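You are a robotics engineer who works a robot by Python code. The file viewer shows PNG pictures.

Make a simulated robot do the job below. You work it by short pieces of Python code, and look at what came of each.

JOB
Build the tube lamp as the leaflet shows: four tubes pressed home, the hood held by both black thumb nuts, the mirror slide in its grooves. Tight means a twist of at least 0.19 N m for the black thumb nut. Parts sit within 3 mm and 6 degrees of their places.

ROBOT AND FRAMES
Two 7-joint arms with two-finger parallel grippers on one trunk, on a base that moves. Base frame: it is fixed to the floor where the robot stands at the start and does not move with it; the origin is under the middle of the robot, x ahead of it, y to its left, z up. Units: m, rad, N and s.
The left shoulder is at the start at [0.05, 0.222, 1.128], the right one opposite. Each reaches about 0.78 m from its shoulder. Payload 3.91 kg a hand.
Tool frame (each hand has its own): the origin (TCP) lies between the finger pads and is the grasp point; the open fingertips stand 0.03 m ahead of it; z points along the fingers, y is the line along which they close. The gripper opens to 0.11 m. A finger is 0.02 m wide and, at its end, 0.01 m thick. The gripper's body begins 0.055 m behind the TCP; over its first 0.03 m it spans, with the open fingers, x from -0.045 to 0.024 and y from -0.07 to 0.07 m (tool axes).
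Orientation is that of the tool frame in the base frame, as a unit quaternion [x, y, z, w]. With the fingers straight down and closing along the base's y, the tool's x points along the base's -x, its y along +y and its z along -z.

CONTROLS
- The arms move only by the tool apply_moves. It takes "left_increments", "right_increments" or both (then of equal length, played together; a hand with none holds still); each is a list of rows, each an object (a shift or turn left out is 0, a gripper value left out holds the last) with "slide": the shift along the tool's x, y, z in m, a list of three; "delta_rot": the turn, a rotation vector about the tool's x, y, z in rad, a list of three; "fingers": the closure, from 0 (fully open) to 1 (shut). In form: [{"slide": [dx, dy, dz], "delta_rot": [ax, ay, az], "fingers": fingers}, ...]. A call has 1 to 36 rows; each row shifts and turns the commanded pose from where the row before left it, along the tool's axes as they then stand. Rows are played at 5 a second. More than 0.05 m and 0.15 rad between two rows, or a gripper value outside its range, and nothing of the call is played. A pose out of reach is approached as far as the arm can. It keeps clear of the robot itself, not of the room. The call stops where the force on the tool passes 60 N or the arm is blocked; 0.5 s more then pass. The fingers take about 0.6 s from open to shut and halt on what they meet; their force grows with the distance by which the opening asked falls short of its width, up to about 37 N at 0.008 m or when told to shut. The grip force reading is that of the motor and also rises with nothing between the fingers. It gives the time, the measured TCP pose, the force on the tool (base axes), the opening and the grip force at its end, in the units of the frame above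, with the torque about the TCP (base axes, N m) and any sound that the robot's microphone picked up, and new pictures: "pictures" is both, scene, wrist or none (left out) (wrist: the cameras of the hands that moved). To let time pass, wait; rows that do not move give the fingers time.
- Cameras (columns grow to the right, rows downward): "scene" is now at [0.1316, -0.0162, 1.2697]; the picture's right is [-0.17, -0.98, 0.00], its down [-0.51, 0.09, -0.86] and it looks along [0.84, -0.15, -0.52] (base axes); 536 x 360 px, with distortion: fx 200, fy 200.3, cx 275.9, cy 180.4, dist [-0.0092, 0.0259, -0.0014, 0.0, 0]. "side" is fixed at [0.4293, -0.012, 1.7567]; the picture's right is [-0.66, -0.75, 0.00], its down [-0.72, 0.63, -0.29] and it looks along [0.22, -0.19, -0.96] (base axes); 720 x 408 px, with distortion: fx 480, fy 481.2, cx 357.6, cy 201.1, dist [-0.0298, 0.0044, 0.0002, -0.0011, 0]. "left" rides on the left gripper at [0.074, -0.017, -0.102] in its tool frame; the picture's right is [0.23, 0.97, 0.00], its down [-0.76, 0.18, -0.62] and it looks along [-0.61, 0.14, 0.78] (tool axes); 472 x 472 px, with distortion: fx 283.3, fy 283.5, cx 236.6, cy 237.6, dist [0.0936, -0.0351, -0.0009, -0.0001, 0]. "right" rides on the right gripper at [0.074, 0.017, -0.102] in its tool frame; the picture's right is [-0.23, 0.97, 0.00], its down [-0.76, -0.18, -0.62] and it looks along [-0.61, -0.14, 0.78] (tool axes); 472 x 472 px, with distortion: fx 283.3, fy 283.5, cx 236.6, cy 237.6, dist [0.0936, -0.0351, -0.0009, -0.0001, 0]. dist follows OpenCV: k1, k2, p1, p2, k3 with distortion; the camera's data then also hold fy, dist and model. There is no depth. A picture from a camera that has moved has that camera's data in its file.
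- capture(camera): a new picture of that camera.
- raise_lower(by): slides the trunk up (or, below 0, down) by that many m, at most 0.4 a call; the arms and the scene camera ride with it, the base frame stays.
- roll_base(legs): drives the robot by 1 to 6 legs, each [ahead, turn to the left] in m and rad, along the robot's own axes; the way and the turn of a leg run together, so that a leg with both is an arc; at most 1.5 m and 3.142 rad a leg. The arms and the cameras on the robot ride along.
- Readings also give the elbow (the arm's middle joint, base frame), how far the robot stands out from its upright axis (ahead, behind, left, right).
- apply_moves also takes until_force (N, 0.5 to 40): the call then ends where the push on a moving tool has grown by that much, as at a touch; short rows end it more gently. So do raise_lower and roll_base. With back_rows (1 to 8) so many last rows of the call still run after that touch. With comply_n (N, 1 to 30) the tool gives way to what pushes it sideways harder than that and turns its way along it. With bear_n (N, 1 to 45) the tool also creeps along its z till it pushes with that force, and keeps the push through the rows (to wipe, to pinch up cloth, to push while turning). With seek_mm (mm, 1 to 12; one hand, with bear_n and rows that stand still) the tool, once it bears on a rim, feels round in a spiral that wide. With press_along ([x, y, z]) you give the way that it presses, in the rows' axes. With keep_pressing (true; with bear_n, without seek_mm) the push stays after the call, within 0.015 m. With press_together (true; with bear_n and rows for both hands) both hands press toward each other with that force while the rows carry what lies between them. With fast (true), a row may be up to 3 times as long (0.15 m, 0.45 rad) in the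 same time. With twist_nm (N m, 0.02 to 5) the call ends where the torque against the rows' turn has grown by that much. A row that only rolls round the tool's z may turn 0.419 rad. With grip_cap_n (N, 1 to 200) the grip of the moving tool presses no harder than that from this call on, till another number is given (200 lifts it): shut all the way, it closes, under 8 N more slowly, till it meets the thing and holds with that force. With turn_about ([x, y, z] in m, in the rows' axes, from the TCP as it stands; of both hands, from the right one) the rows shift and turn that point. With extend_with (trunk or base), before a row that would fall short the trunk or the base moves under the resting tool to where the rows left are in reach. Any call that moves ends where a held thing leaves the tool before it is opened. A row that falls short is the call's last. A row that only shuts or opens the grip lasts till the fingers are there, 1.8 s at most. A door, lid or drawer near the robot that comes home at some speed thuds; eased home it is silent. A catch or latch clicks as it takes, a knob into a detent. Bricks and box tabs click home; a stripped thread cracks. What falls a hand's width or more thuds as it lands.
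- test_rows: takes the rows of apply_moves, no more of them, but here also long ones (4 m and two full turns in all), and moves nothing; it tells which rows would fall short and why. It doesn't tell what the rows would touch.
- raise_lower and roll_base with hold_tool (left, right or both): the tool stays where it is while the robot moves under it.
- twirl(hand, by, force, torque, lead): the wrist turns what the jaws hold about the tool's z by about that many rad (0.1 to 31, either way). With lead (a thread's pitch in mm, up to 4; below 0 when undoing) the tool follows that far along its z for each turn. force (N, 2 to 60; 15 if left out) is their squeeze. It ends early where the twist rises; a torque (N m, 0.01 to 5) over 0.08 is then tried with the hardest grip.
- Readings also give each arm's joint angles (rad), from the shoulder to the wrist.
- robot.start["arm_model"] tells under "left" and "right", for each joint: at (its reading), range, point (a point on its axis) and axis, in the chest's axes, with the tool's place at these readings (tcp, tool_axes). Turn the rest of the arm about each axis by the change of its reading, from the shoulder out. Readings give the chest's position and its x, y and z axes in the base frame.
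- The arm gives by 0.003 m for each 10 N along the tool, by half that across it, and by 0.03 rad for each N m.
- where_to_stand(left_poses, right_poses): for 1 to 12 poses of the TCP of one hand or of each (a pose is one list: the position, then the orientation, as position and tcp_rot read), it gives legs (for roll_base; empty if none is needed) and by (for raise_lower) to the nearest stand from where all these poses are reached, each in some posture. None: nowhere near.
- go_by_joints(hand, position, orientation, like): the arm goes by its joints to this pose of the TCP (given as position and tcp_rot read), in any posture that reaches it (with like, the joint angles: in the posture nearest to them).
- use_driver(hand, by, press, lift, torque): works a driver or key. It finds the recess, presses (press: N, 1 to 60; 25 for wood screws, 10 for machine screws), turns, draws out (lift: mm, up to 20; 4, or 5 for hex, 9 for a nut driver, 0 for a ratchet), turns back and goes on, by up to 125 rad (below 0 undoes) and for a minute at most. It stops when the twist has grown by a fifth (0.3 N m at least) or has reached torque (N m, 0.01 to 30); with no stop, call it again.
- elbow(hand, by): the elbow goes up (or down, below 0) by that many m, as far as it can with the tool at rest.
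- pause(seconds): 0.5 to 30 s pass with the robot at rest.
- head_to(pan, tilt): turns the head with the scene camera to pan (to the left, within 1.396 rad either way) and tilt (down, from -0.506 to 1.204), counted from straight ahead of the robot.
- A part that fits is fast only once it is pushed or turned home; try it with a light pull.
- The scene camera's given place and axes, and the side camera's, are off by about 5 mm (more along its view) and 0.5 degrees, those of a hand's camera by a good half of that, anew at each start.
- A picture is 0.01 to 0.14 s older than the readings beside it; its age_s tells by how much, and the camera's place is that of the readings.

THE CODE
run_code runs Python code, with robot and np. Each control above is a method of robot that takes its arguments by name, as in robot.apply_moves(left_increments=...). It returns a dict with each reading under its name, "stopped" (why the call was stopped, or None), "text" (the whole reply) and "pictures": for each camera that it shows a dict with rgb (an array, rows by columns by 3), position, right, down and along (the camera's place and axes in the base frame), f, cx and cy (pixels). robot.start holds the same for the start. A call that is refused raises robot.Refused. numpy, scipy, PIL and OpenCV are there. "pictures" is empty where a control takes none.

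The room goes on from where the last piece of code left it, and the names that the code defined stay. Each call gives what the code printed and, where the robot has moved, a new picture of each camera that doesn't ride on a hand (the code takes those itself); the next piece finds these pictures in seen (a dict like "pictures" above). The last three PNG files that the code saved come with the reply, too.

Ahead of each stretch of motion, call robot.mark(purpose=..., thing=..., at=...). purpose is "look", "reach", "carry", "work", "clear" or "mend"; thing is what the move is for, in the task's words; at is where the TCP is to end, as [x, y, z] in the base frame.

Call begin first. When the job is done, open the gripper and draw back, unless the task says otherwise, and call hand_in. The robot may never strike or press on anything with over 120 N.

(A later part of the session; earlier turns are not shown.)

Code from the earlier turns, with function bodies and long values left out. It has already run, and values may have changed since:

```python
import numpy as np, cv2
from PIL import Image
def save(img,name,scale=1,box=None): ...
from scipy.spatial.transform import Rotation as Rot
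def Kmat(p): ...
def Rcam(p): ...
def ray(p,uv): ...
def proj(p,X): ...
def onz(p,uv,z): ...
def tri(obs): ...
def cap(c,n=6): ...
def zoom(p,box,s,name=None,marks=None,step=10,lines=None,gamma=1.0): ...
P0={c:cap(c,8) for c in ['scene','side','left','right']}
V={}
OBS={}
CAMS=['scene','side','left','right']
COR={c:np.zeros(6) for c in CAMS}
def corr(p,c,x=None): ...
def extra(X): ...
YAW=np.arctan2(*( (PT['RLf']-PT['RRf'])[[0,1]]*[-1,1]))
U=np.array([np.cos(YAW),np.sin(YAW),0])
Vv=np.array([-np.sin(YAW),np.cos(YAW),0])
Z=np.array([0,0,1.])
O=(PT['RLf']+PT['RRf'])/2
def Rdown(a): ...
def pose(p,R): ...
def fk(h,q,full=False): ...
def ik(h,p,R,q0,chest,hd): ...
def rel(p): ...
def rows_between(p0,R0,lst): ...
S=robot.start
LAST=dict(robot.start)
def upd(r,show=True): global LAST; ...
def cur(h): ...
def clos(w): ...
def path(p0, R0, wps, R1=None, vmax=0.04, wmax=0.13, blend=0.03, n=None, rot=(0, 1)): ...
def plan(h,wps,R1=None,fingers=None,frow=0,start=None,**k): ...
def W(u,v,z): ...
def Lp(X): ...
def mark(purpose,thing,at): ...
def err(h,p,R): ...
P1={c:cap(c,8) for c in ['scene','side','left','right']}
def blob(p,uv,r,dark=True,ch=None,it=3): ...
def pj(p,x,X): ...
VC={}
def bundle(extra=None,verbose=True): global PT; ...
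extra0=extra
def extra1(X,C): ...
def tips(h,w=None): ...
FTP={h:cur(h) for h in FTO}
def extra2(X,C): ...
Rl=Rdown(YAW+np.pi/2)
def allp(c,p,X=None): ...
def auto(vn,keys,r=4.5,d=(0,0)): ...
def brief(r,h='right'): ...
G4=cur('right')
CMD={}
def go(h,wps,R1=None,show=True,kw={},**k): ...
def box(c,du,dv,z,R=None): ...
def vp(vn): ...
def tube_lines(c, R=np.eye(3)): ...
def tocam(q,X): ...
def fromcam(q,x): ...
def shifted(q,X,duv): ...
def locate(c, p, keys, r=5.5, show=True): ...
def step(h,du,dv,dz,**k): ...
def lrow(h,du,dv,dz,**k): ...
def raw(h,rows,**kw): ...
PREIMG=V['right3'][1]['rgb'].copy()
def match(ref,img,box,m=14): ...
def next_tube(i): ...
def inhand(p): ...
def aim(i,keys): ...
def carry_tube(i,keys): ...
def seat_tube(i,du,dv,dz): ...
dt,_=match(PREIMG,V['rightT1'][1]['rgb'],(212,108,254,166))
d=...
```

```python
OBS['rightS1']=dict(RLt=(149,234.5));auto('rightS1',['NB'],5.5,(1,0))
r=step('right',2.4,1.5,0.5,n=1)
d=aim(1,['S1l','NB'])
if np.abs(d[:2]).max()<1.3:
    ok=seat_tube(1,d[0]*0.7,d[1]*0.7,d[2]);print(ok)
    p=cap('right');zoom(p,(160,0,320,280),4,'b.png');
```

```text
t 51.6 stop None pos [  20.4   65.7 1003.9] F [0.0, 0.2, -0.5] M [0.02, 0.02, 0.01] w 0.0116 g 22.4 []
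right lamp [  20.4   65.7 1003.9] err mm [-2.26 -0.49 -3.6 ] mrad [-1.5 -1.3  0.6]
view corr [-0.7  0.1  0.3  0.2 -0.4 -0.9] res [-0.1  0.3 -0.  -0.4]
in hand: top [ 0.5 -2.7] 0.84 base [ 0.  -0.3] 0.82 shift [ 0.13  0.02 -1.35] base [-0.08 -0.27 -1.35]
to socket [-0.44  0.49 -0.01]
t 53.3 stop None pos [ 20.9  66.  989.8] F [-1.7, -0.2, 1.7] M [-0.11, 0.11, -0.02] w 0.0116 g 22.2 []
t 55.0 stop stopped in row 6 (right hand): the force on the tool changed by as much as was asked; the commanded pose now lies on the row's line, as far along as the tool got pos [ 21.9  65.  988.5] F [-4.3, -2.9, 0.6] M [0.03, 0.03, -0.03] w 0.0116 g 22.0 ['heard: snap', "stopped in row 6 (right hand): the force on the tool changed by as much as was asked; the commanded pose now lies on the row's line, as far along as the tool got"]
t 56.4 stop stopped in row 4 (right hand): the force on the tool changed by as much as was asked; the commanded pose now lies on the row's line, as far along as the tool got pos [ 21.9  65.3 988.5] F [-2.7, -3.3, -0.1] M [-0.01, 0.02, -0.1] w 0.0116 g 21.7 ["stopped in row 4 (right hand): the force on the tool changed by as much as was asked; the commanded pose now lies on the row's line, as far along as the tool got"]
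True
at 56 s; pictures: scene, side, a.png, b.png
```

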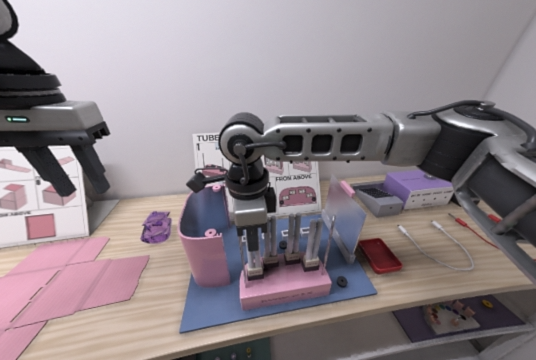

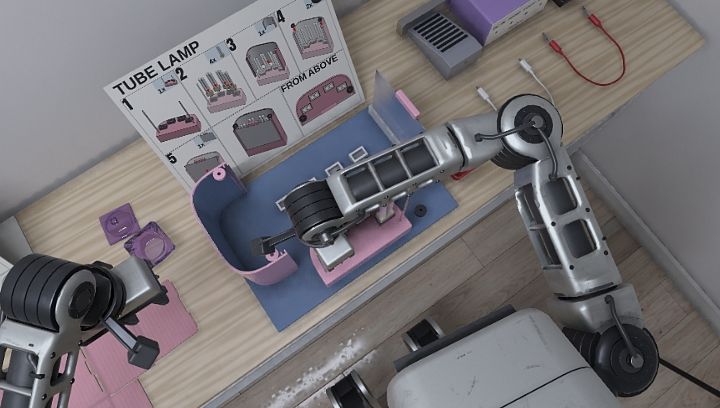

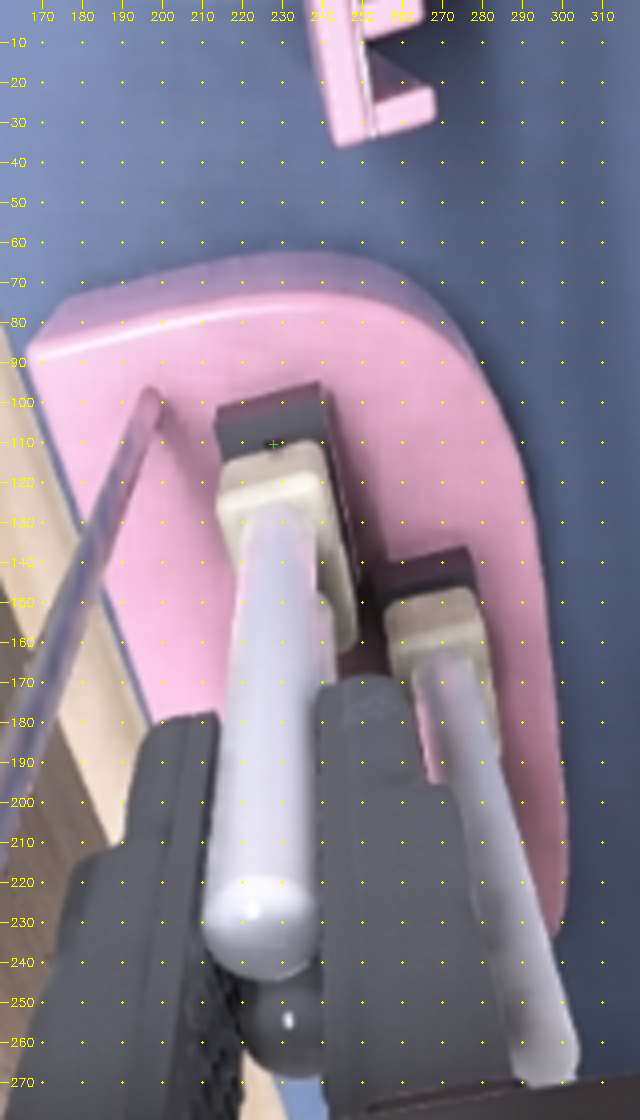

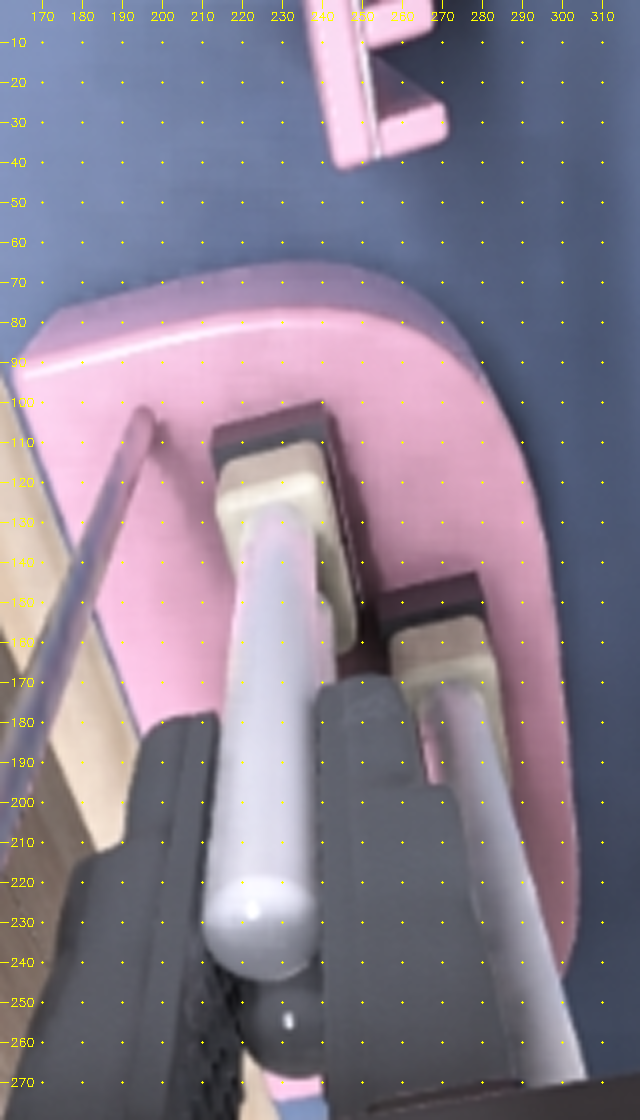

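```python
def ring(p,R,r,z,c=(0,0)): return np.array([p+R@[c[0]+r*np.cos(a),c[1]+r*np.sin(a),z] for a in np.linspace(0,2*np.pi,25)])
def rect(p,R,x0,x1,y0,y1,z): return np.array([p+R@[a,b,z] for a,b in [(x0,y0),(x0,y1),(x1,y1),(x1,y0),(x0,y0)]])
def hand_lines(p,R): return [rect(p,R,-.045,.024,-.06,.06,-.055),rect(p,R,-.045,.024,-.06,.06,-.10),ring(p,R,.035,-.13),ring(p,R,.035,-.19),rect(p,R,.055,.1,-.003,.037,-.115)]
ps=cap('scene');pd=cap('side')
qs=corr(P1['scene'],'scene',COR['scene']+VC['scene1']);qd=corr(P1['side'],'side',COR['side']+VC['side0'])
zoom(qs,(290,20,430,210),6,'a.png',lines=[proj(qs,L) for L in hand_lines(*FTP['right'])]);
q=corr(P0['side'],'side',COR['side']+VC['side0']);pr=(np.array(S['right_position']),Rot.from_quat(S['right_tcp_rot']).as_matrix())
a=zoom(q,(490,160,720,310),5,None,lines=[proj(q,L) for L in hand_lines(*pr)]);
b=zoom(qd,(340,20,570,180),5,None,lines=[proj(qd,L) for L in hand_lines(*FTP['right'])]);
Image.fromarray(np.vstack([a,b])).save('b.png')
def ortho(q,u0,u1,v0,v1,z,s=6,name=None,marks=[],grid=10):
    us=np.arange(u1,u0,-1/s);vs=np.arange(v1,v0,-1/s);VV,UU=np.meshgrid(vs,us)
    X=O*[1,1,0]+UU.reshape(-1,1)*U/1000+VV.reshape(-1,1)*Vv/1000+Z*z
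    uv=pj(q,np.zeros(6),X).reshape(len(us),len(vs),2).astype(np.float32)
    im=cv2.remap(q['rgb'],uv[...,0],uv[...,1],cv2.INTER_CUBIC).copy();T=lambda u,v:(int(round((v1-v)*s)),int(round((u1-u)*s)))
    for u in range((u0//grid+1)*grid,u1,grid):
        cv2.putText(im,str(u),(2,T(u,0)[1]+4),0,0.4,(255,255,0),1)
        for v in range((v0//grid+1)*grid,v1,grid): cv2.circle(im,T(u,v),1,(255,255,0),-1)
    for v in range((v0//grid+1)*grid,v1,grid): cv2.putText(im,str(v),(T(0,v)[0]-12,14),0,0.4,(255,255,0),1)
    for m in marks: cv2.drawMarker(im,T(m[0],m[1]),(0,255,0),cv2.MARKER_CROSS,11,1)
    if name: Image.fromarray(im).save(name)
    return im
print(Lp(PT['Ln']),Lp(PT['Lf']),Lp(PT['NA']),Lp(PT['NB']))
Image.fromarray(np.hstack([ortho(vp(v),25,255,110,240,PT['Ln'][2],5) for v in ['side0','left1']])).save('c.png')
```

```text
[ 53.07757322 147.46365619 972.62296594] [224.78916711 147.50862589 972.58199907] [  -5.93602227 -139.54260756  820.64803706] [128.4421435  -23.2737708  820.57155773]
at 56 s; pictures: a.png, b.png, c.png
```

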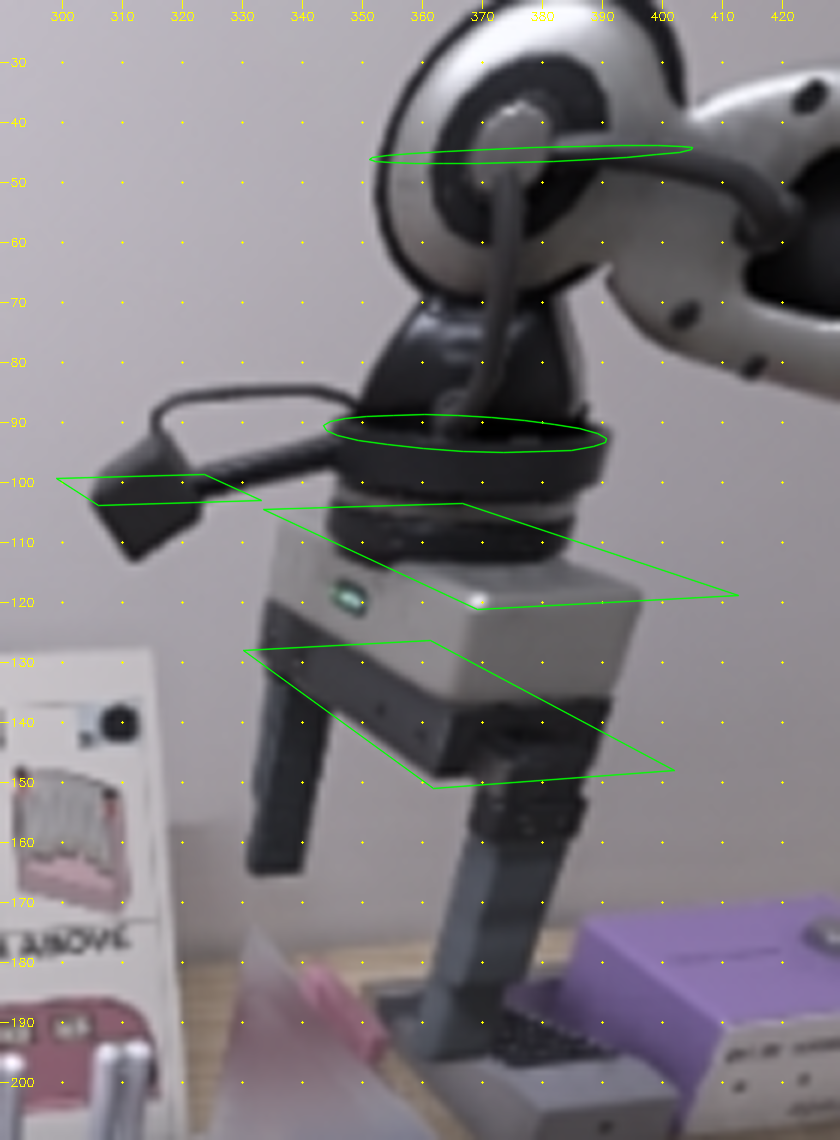

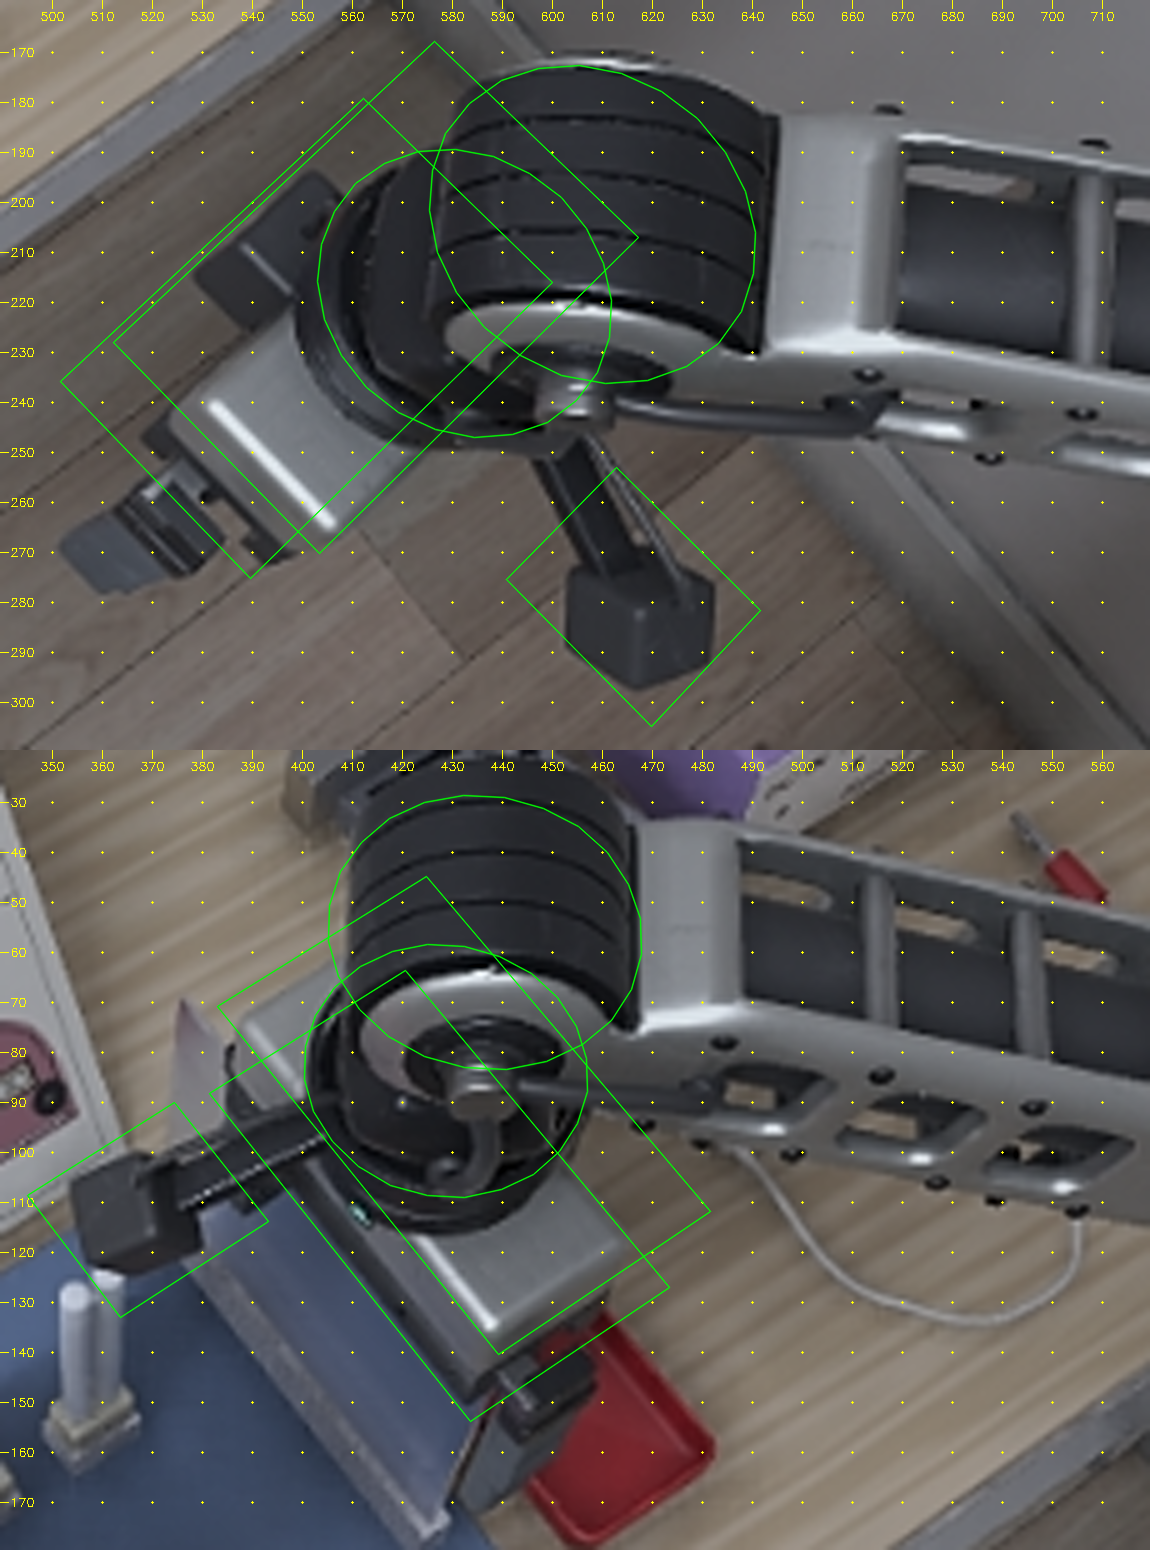

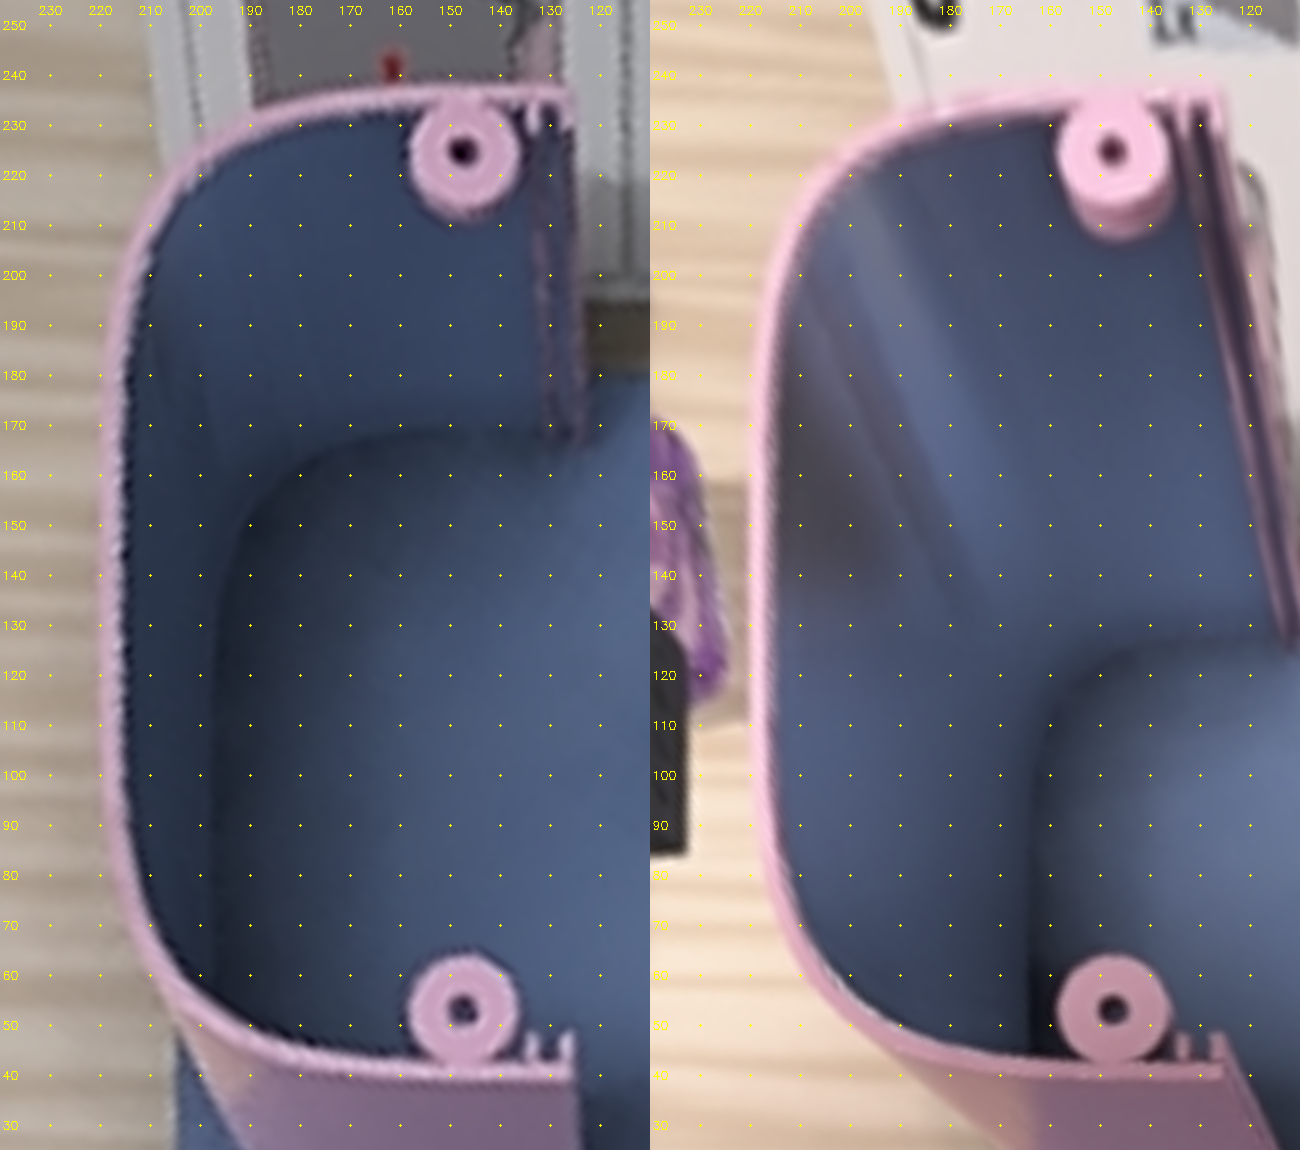

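```python
Rf=Rdown(YAW)
p0=cur('right')[0];mark('clear','tube',p0)
r=raw('right',[dict(fingers=clos(0.040))])
p0=CMD['right'][0];tgt=PT['NB']*[1,1,0]+Z*0.885
mark('reach','black thumb nut',tgt)
wps=[p0*[1,1,0]+Z*1.085,tgt*[1,1,0]+Z*1.085,tgt];k=dict(vmax=0.036,blend=[0.025,0.06],rot=(0.17,0.8),wmax=0.148)
for a,b in path(p0,Rl,wps,Rf,**k): print(np.round(Lp(a)),round(np.degrees(np.arctan2(b[1,0],b[0,0])-YAW)),end='; ')
t=robot.test_rows(right_increments=plan('right',wps,Rf,start=CMD['right'],**k))['text'];print(t)
```

```text
t 57.0 stop None pos [ 21.6  67.3 989.1] F [0.7, 0.9, -0.6] M [0.0, 0.01, -0.01] w 0.0406 g 0.1 []
[ 22.  67. 996.] 90; [  22.   67. 1019.] 90; [  22.   67. 1042.] 90; [  22.   67. 1066.] 87; [  32.   58. 1083.] 79; [  50.   43. 1085.] 71; [  68.   28. 1085.] 62; [  86.   13. 1085.] 54; [ 103.   -2. 1081.] 46; [ 118.  -15. 1068.] 37; [ 126.  -22. 1047.] 29; [ 128.  -23. 1024.] 21; [ 128.  -23. 1001.] 12; [128. -23. 977.] 4; [128. -23. 953.] 0; [128. -23. 930.] 0; [128. -23. 906.] 0; [128. -23. 890.] 0; [128. -23. 885.] 0; every row is in reach
at 57 s; pictures: scene, side
```

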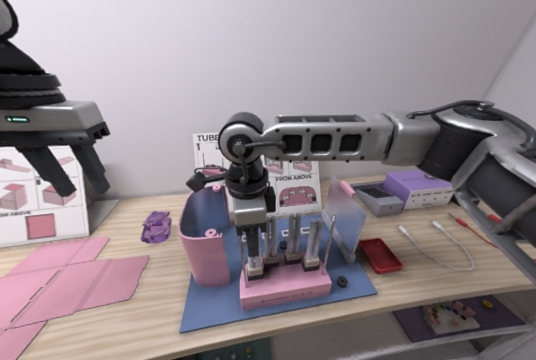

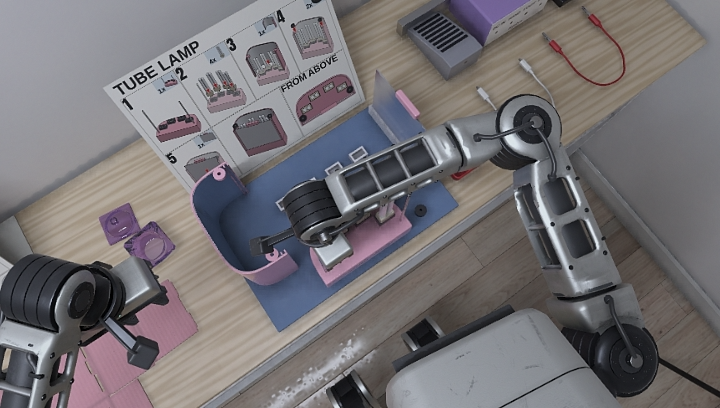

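```python
print(LAST['right_elbow'],LAST['right_joint angles'])
wps[-1]=PT['NB']*[1,1,0]+Z*0.895
r=go('right',wps,Rf,**k)
def forearm_clear(h,pts,dz=0):
    p,R=cur(h);w=p-R[:,2]*0.19+Z*dz;e=np.array(LAST[h+'_elbow'])+Z*dz/2;out=[]
    for X in pts:
        t=np.clip((X-w)@(e-w)/((e-w)@(e-w)),0,1);out.append(np.round(Lp(X)-Lp(w+t*(e-w))))
    print('elbow',np.round(Lp(e)),out)
OBST=[PT['RRt'],W(43,-33,1.008),W(19,-71,1.008)]
forearm_clear('right',OBST);forearm_clear('right',OBST,-0.055)
p=cap('right');V['rightNB']=('right',p);zoom(p,(0,0,472,330),3,'a.png',allp('right',p),step=20);
```

```text
[0.4877, -0.3443, 1.1794] [1.745, 0.323, -1.609, 1.726, -1.405, 1.564, -0.171]
t 61.3 stop None pos [128.3 -24.5 895.2] F [-0.2, -0.2, 0.5] M [0.01, -0.01, 0.02] w 0.0406 g 0.1 []
right lamp [128.3 -24.5 895.2] err mm [-0.28 -1.21  0.2 ] mrad [-5.8  4.3  1.3]
elbow [ -52. -242. 1137.] [array([-57.,  29., -75.]), array([-57.,  26., -86.]), array([-53.,  21., -94.])]
elbow [ -52. -242. 1110.] [array([-54.,  33., -33.]), array([-53.,  30., -37.]), array([-51.,  24., -48.])]
at 61 s; pictures: scene, side, a.png
```

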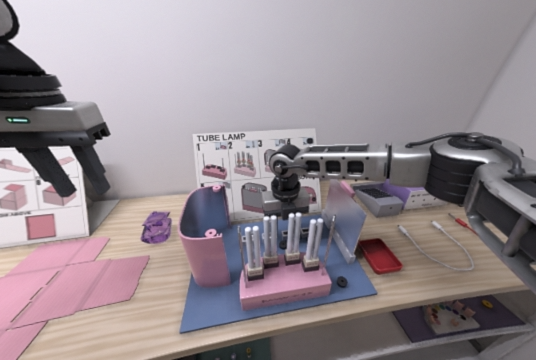

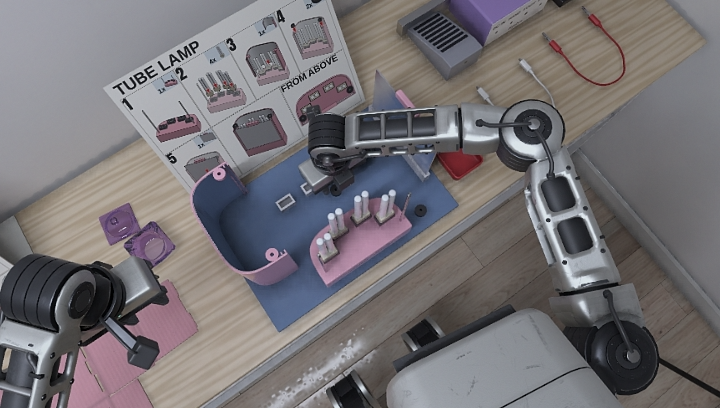

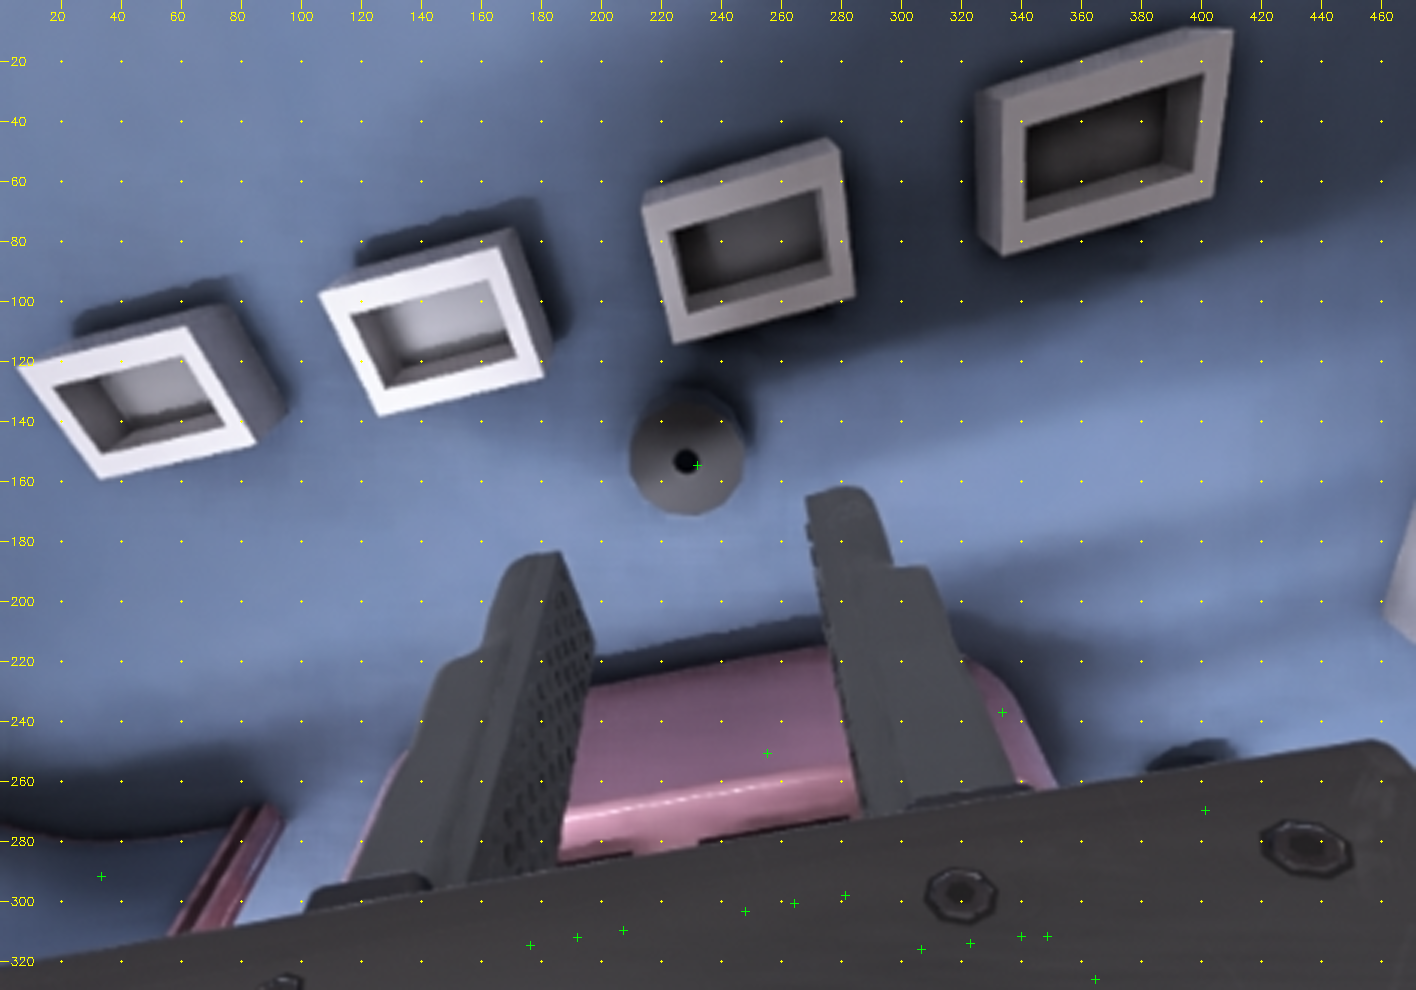

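```python
def subpix(p,pts,w=3):
    g=cv2.cvtColor(p['rgb'],cv2.COLOR_RGB2GRAY);c=np.array(pts,np.float32).reshape(-1,1,2)
    return cv2.cornerSubPix(g,c,(w,w),(-1,-1),(3,40,0.01))[:,0].astype(float)
Z3=lambda L:[((a+.5)/3-.5,(b+.5)/3-.5) for a,b in L]
# order: near-left, far-left, far-right, near-right
a=Z3([(1196,57),(1290,36),(1267,194),(1177,217),(1167,313),(1248,295),(1232,410),(1154,429),(1146,500),(1217,485),(1205,573),(1137,585),(1132,640),(1195,630),(1187,700),(1127,710)])
b=Z3([(100,479),(16,367),(187,325),(257,443),(379,416),(318,294),(499,246),(544,377),(674,344),(642,207),(840,152),(855,296),(1003,256),(1002,97),(1234,31),(1214,196)])
A=subpix(V['rightS1'][1],a);B=subpix(V['rightNB'][1],b)
print(np.round(A-a,1).tolist(),np.round(B-b,1).tolist())
for i in range(16):
    OBS['rightS1']['H%d'%i]=a[i];OBS['rightNB']['H%d'%i]=b[i]
for i,uv in zip(range(12,16),[(384.2,92.3),(411.2,85.5),(405.3,124.3),(380,130.7)]): OBS['right5']['H%d'%i]=uv
OBS['rightNB']['NB']=blob(V['rightNB'][1],(228.3,153.5),7)
s=bundle(extra2,['S1','S4','NA','NB','RRt','RLt','MR','Ln','Lf']+['H%d'%i for i in range(16)]);print(FT)
zoom(V['rightNB'][1],(195,120,265,185),12,'a.png',[OBS['rightNB']['NB']],gamma=0.6);
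```

```text
[[-0.5, 2.1], [-0.1, -0.2], [-0.6, -0.3], [0.2, 0.1], [-0.3, 1.0], [-0.2, -0.2], [-1.0, 0.0], [0.1, -0.5], [-0.1, 0.5], [0.1, 0.0], [-0.4, -0.4], [0.4, 0.0], [0.2, 0.8], [-0.0, 0.2], [-0.8, -0.0], [-0.2, -0.4]] [[-0.2, 0.0], [0.0, -0.2], [-0.7, 0.2], [-0.3, -0.1], [-0.2, 0.0], [-0.1, -0.1], [-0.4, 0.2], [-0.1, -0.3], [0.0, -0.1], [-0.5, 0.4], [-0.1, -0.7], [-0.2, -0.0], [-0.4, -0.0], [-0.0, 0.0], [-0.4, -0.7], [-0.7, 0.1]]
Traceback (most recent call last):
  File "code37", line 12, in <module>
    OBS['rightS1']['H%d'%i]=a[i];OBS['rightNB']['H%d'%i]=b[i]
                                 ~~~^^^^^^^^^^^
KeyError: 'rightNB'
at 61 s; pictures: none, as the robot has not moved
```

```python
OBS['rightNB']={}
for i in range(16):
    OBS['rightS1']['H%d'%i]=a[i];OBS['rightNB']['H%d'%i]=b[i]
for i,uv in zip(range(12,16),[(384.2,92.3),(411.2,85.5),(405.3,124.3),(380,130.7)]): OBS['right5']['H%d'%i]=uv
OBS['rightNB']['NB']=blob(V['rightNB'][1],(228.3,153.5),7)
s=bundle(extra2,['S1','S4','NA','NB','RRt','RLt','MR','Ln','Lf']+['H%d'%i for i in range(16)]);print(FT)
zoom(V['rightNB'][1],(195,120,265,185),12,'a.png',[OBS['rightNB']['NB']],gamma=0.6);
```

```text
cost 49.60689670947471 291
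scene [ 1.8 -0.3 -9.8 -3.8  2.2 -0.3] [1.6 1.6 1.3 2.6 2.7 2. ]
side [  0.4   3.    0.6 -10.4  -0.2  -0.3] [1.9 2.1 1.9 2.6 2.4 2.1]
left [-0.5 -1.7 -0.3  2.3  2.6 -2.6] [0.3 0.6 0.9 1.8 1.7 1.4]
right [ 1.5  0.4  2.5 -2.3  2.5  3.3] [0.3 0.6 0.9 1.5 1.4 1.4]
side0 [ 0.   0.1  0.  -0.3 -0.  -0. ]
scene0 [ 0.1 -0.1 -0.  -0.   0.2 -0. ]
left0 [-0.2 -0.2  0.1  0.6  0.4 -0.3]
right0 [ 0.2  0.  -0.   0.1  0.2  0.3]
left1 [-0.3  0.3  0.1 -0.4 -0.3 -0.6]
right1 [-0.1  0.2  0.1 -0.7 -0.1 -0.1]
scene1 [-0.   0.1 -0.  -0.1 -0.1 -0. ]
right2 [-0.1 -0.1 -0.1  0.2  0.1 -0.2]
right5 [ 0.4 -0.1 -0.3  0.2  0.4  0.2]
right3 [ 0.7 -0.4 -0.5  1.  -0.1  1.3]
rightS1 [-0.7 -0.5  0.  -0.2 -0.4  0.3]
rightNB [ 1.4  0.3  0.2 -0.4  0.7  0. ]
S1 [ 19.6  64.6 871.5] [0.4 0.4 1.1] []
S4 [ 19.6 -63.3 871.4] [0.4 0.4 1.1] []
RLt [  -3.    86.5 1032.6] [0.4 0.4 1.1] [('left0', -1.0, 0.6)]
RRt [  -3.1  -85.4 1032.7] [0.5 0.4 1.1] []
NA [  -5.5 -139.3  820.6] [0.4 0.4 1.1] []
NB [129.  -23.  820.5] [0.4 0.4 1.1] []
MR [ -39.9 -213.4  806.3] [0.6 0.6 1.3] []
Ln [ 53.4 147.6 972.9] [0.5 0.5 1.2] []
Lf [225.2 147.7 972.9] [0.9 0.6 1.2] []
H12 [153.4 -86.6 825.2] [0.5 0.5 1.3] []
H13 [175.9 -86.7 824.9] [0.5 0.5 1.4] []
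H14 [ 175.6 -120.2  826.5] [0.5 0.6 1.4] []
H15 [ 153.5 -121.1  825.3] [0.5 0.6 1.4] []
H0 [153.2  93.8 825.1] [0.6 0.6 1.3] []
H1 [175.2  92.7 826.2] [0.6 0.6 1.2] []
H2 [175.4  58.5 826.3] [0.5 0.6 1.3] []
H3 [153.3  58.9 825.7] [0.5 0.6 1.3] []
H4 [153.2  33.5 825.4] [0.5 0.6 1.3] []
H5 [175.2  33.1 826. ] [0.5 0.6 1.3] []
H6 [175.6  -1.1 826.4] [0.5 0.5 1.4] []
H7 [153.3  -1.  826.2] [0.5 0.5 1.4] []
H8 [153.3 -26.6 825.4] [0.5 0.5 1.4] []
H9 [175.4 -26.9 825.3] [0.5 0.5 1.4] []
H10 [175.3 -60.6 826.6] [0.5 0.5 1.5] []
H11 [153.3 -60.8 825.1] [0.5 0.5 1.5] []
[0.00979203 0.0556646  0.02932976]
at 61 s; pictures: a.png
```

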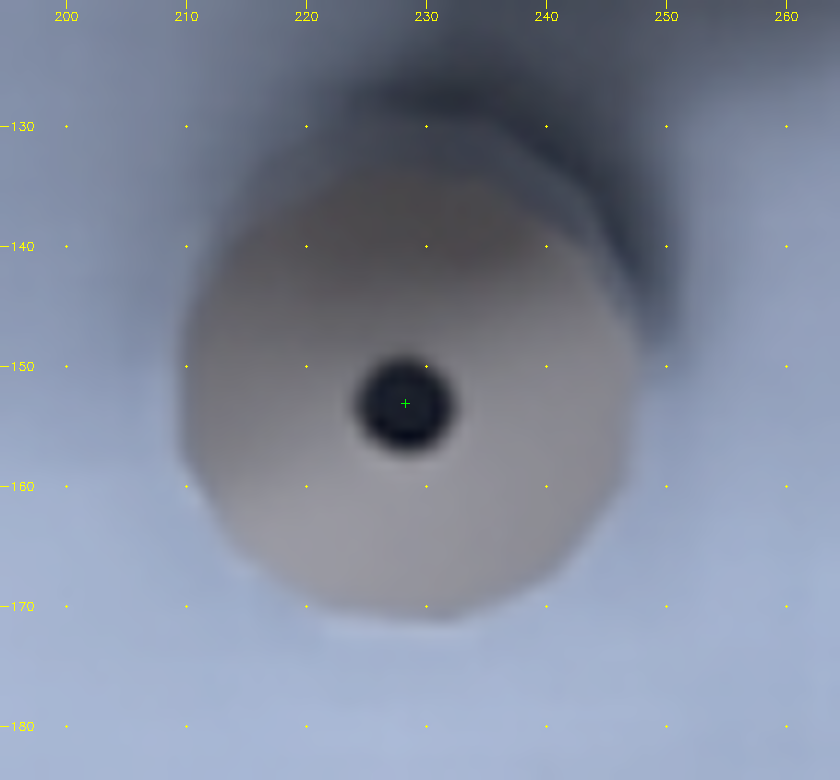

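```python
r=robot.capture(camera='right');print([k for k in r])
for h,pp,(a,b) in [('right',P0['right'],(np.array(S['right_position']),Rot.from_quat(S['right_tcp_rot']).as_matrix())),('right',P1['right'],FTP['right']),('right',V['right4'][1],G4),('right',V['rightNB'][1],cur('right')),('left',P0['left'],(np.array(S['left_position']),Rot.from_quat(S['left_tcp_rot']).as_matrix())),('left',P1['left'],FTP['left']),('left',cap('left',1),cur('left'))]:
    M=b.T@Rcam(pp);print(h,np.round(b.T@(pp['position']-a)*1000,1),np.round(M[:,0],4),np.round(M[:,2],4))
def mount(h):
    sg=1 if h=='right' else -1;a=sg*np.radians(13.1);t=np.radians(38.5)
    rad=np.array([np.cos(a),np.sin(a),0]);rt=np.array([-np.sin(a),np.cos(a),0]);al=-rad*np.sin(t)+Z*np.cos(t)
    q=dict(P0[h]);q.update(position=rad*0.076+Z*-0.102,right=rt,along=al,down=np.cross(al,rt));return q
ims=[]
for vn,k in [('right0','NA'),('right3','NA'),('right2','NA'),('rightNB','NB')]:
    q=vp(vn);c=proj(q,PT[k])[0];n=PT[k];w=26 if vn in('right3','rightNB') else 13
    bx=(int(c[0])-w,int(c[1])-w,int(c[0])+w,int(c[1])+w);s_=8*26//w
    ims.append(np.vstack([zoom(q,bx,s_,gamma=0.6),zoom(q,bx,s_,gamma=0.6,lines=[proj(q,ring(n,np.eye(3),0.0122,z)) for z in (0,-0.014)])]))
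Image.fromarray(np.hstack(ims)).save('a.png')
```

```text
['stopped', 'text', 'taken', 'pictures']
right [  74.1   17.8 -103.5] [-0.226   0.9741  0.0025] [-0.6044 -0.1422  0.7839]
right [  73.7   18.4 -102.9] [-0.2283  0.9736  0.0006] [-0.6073 -0.1429  0.7815]
right [  72.4   17.  -103.9] [-0.2288  0.9735 -0.0023] [-0.6075 -0.141   0.7817]
right [  72.9   16.3 -102.8] [-0.2282  0.9736  0.0002] [-0.6068 -0.1424  0.782 ]
left [  73.3  -17.8 -100.9] [0.2286 0.9735 0.0028] [-0.6076  0.1404  0.7817]
left [  71.9  -16.8 -100.6] [0.229  0.9734 0.0012] [-0.6064  0.1417  0.7824]
left [  74.5  -16.5 -101.4] [ 0.2277  0.9737 -0.0018] [-0.6085  0.1438  0.7804]
at 61 s; pictures: a.png
```

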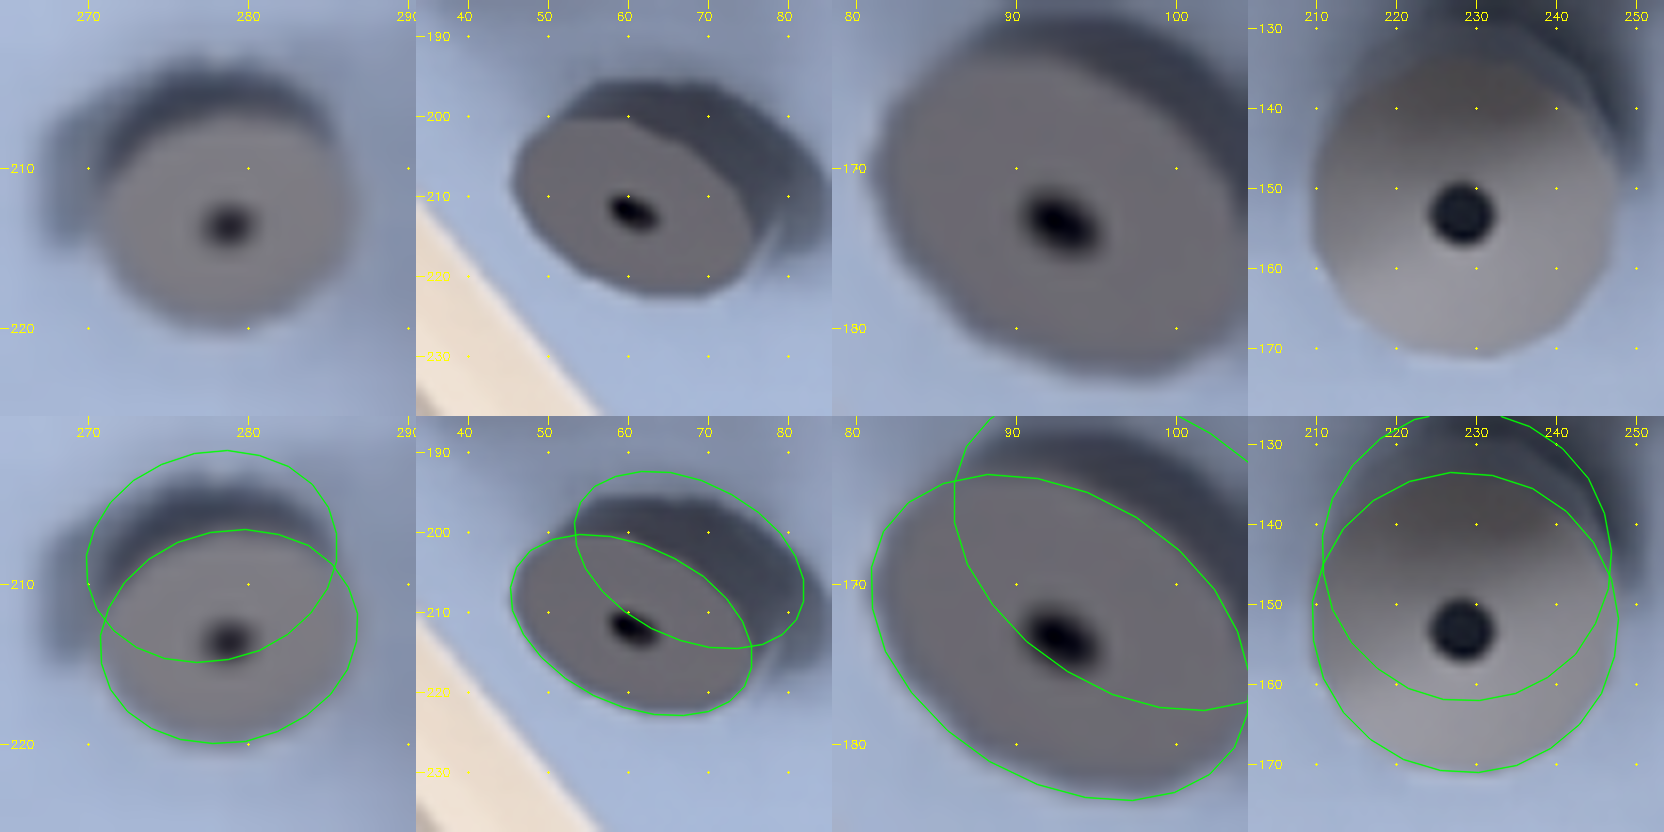

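```python
def mount(h):
    sg=1 if h=='right' else -1;a=sg*np.radians(13.2);t=np.radians(38.57)
    rad=np.array([np.cos(a),np.sin(a),0]);rt=np.array([-np.sin(a),np.cos(a),0]);al=-rad*np.sin(t)+Z*np.cos(t)
    q=dict(P0[h]);q.update(position=rad*0.0758+Z*-0.1022,right=rt,along=al,down=np.cross(al,rt));return q
MT={h:mount(h) for h in ('left','right')}
FO={'right':[(.1103,-1,-1,139,225.2),(.1103,1,-1,122.8,196.3),(.1103,-1,1,342,187),(.1103,1,1,342,148.3),(.0406,1,-1,186.3,183.5),(.0406,-1,-1,198.3,214.3),(.0406,1,1,268,165.3),(.0357,1,-1,191.1,182.5),(.0357,-1,-1,202.4,213.3),(.0357,1,1,263.3,166.3)],
 'left':[(.1101,-1,-1,126,191),(.1101,1,-1,125.3,154),(.1101,-1,1,329.3,230.5),(.1101,1,1,344.7,202.7)]}
FO={h:np.array(FO[h]) for h in FO}
def extra3(X,C):
    r=list(extra0(X))
    z=np.array([X['H%d'%i][2] for i in range(16)]);r+=list((z-z.mean())/0.0003)
    def f(t):
        out=[]
        for h in FO:
            F=FO[h];pts=np.stack([F[:,1]*t[0],F[:,2]*(F[:,0]/2+t[1]),F[:,0]*0+t[2]],1)
            out+=list(((pj(MT[h],C[CAMS.index(h)],pts)-F[:,3:])/0.5).ravel())
        return np.r_[out,(t-t0)/[0.0005,0.0004,0.001]]
    t0=np.array([.01,0,.0297]); f0=f(t0); J=np.stack([(f(t0+1e-4*e)-f0)/1e-4 for e in np.eye(3)],1)
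    d=-np.linalg.lstsq(J,f0,rcond=None)[0]; globals()['FT']=t0+d;globals()['FR_']=f0+J@d
    return r+list(f0+J@d)
s=bundle(extra3,['S1','S4','NA','NB','RRt','RLt','MR','Ln','Lf']);print(FT,np.round(FR_*.5,1))
def tq(h,p=None):
    q=corr(MT[h],h)
    if p is not None: q['rgb']=p['rgb']
    return q
print('tube in hand',onz(tq('right'),(224.1,233.5),-0.0167)*1000)
print('nut in tool',onz(tq('right'),OBS['rightNB']['NB'],0.8952-PT['NB'][2])*1000)
```

```text
cost 54.42337967224995 319
scene [ 1.2 -0.8 -8.3 -3.2  3.3 -1.2] [1.6 1.6 1.2 2.6 2.7 2. ]
side [-0.3  3.   1.9 -9.4  0.2 -0.3] [1.9 2.1 1.8 2.6 2.3 2. ]
left [-0.2 -1.2  1.3  2.1  0.3 -3.4] [0.3 0.6 0.8 1.8 1.6 1.4]
right [ 2.6  0.7  1.3 -3.8  1.4  3.3] [0.2 0.6 0.8 1.5 1.4 1.3]
side0 [-0.   0.1  0.  -0.3  0.  -0. ]
scene0 [ 0.1 -0.2  0.   0.1  0.3 -0. ]
left0 [-0.3  0.  -0.1  0.3 -0.  -0.1]
right0 [-0.1  0.3  0.2 -0.4 -0.4  0.5]
left1 [-0.3  0.4 -0.6 -0.2 -0.2 -0.7]
right1 [-0.2 -0.   0.2 -0.4 -0.2 -0.1]
scene1 [-0.1  0.1 -0.1 -0.2 -0.1 -0. ]
right2 [-0.3 -0.2  0.1  0.3  0.1 -0.4]
right5 [ 0.3 -0.2 -0.3  0.2  0.3  0.3]
right3 [ 0.5 -0.4 -0.3  1.1 -0.1  1.2]
rightS1 [-0.7 -0.5  0.1 -0.3 -0.4  0.3]
rightNB [ 0.6  0.   0.1 -0.2  0.3  0.1]
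S1 [ 20.5  64.3 872.6] [0.4 0.4 1.1] []
S4 [ 20.4 -63.2 872.6] [0.4 0.4 1. ] []
RLt [  -2.2   86.4 1033.3] [0.4 0.4 1. ] [('left0', -1.2, 0.7)]
RRt [  -2.2  -85.2 1033.4] [0.5 0.4 1.1] []
NA [  -4.7 -139.2  822. ] [0.4 0.4 1.1] []
NB [129.7 -23.1 821.8] [0.4 0.4 1.1] []
MR [ -39.1 -213.2  807.8] [0.6 0.6 1.3] []
Ln [ 54.2 147.2 973.5] [0.5 0.4 1.2] []
Lf [225.6 147.3 973.4] [0.8 0.5 1.2] []
[0.00980137 0.00081673 0.02941308] [ 0.5  0.9 -0.1  0.5 -0.1 -1.9  0.2 -0.1 -0.1 -0.1  0.1  0.2 -0.   0.1 -0.3 -0.1  0.2  0.4 -0.3  0.2  0.2 -0.4  0.3  0.2 -0.7  0.8  0.2 -0.4 -0.2  1.  -0.1]
tube in hand [  8.42496438  -0.02283481 -16.7       ]
nut in tool [ 2.99378455 -1.5585922  73.36558663]
at 61 s; pictures: none, as the robot has not moved
```

```python
CMD['right']=(W(127.2,-24.3,0.8952),cur('right')[1])
tgt=PT['NB']*[1,1,0]+Z*0.841
mark('reach','black thumb nut',tgt)
r=go('right',[tgt],Rf,vmax=0.018)
forearm_clear('right',OBST)
p=cap('right');V['rightNB2']=('right',p);zoom(p,(0,0,472,330),3,'a.png',allp('right',p),step=20,gamma=0.7);
```

```text
t 62.6 stop None pos [130.4 -23.9 838.5] F [0.9, -0.7, 0.4] M [-0.01, -0.01, 0.02] w 0.0406 g 0.1 []
right lamp [130.4 -23.9 838.5] err mm [ 0.68 -0.86 -2.5 ] mrad [-0.4 -8.  -0.7]
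elbow [ -53. -236. 1109.] [array([-52.,  32., -32.]), array([-52.,  31., -36.]), array([-49.,  24., -47.])]
at 63 s; pictures: scene, side, a.png
```

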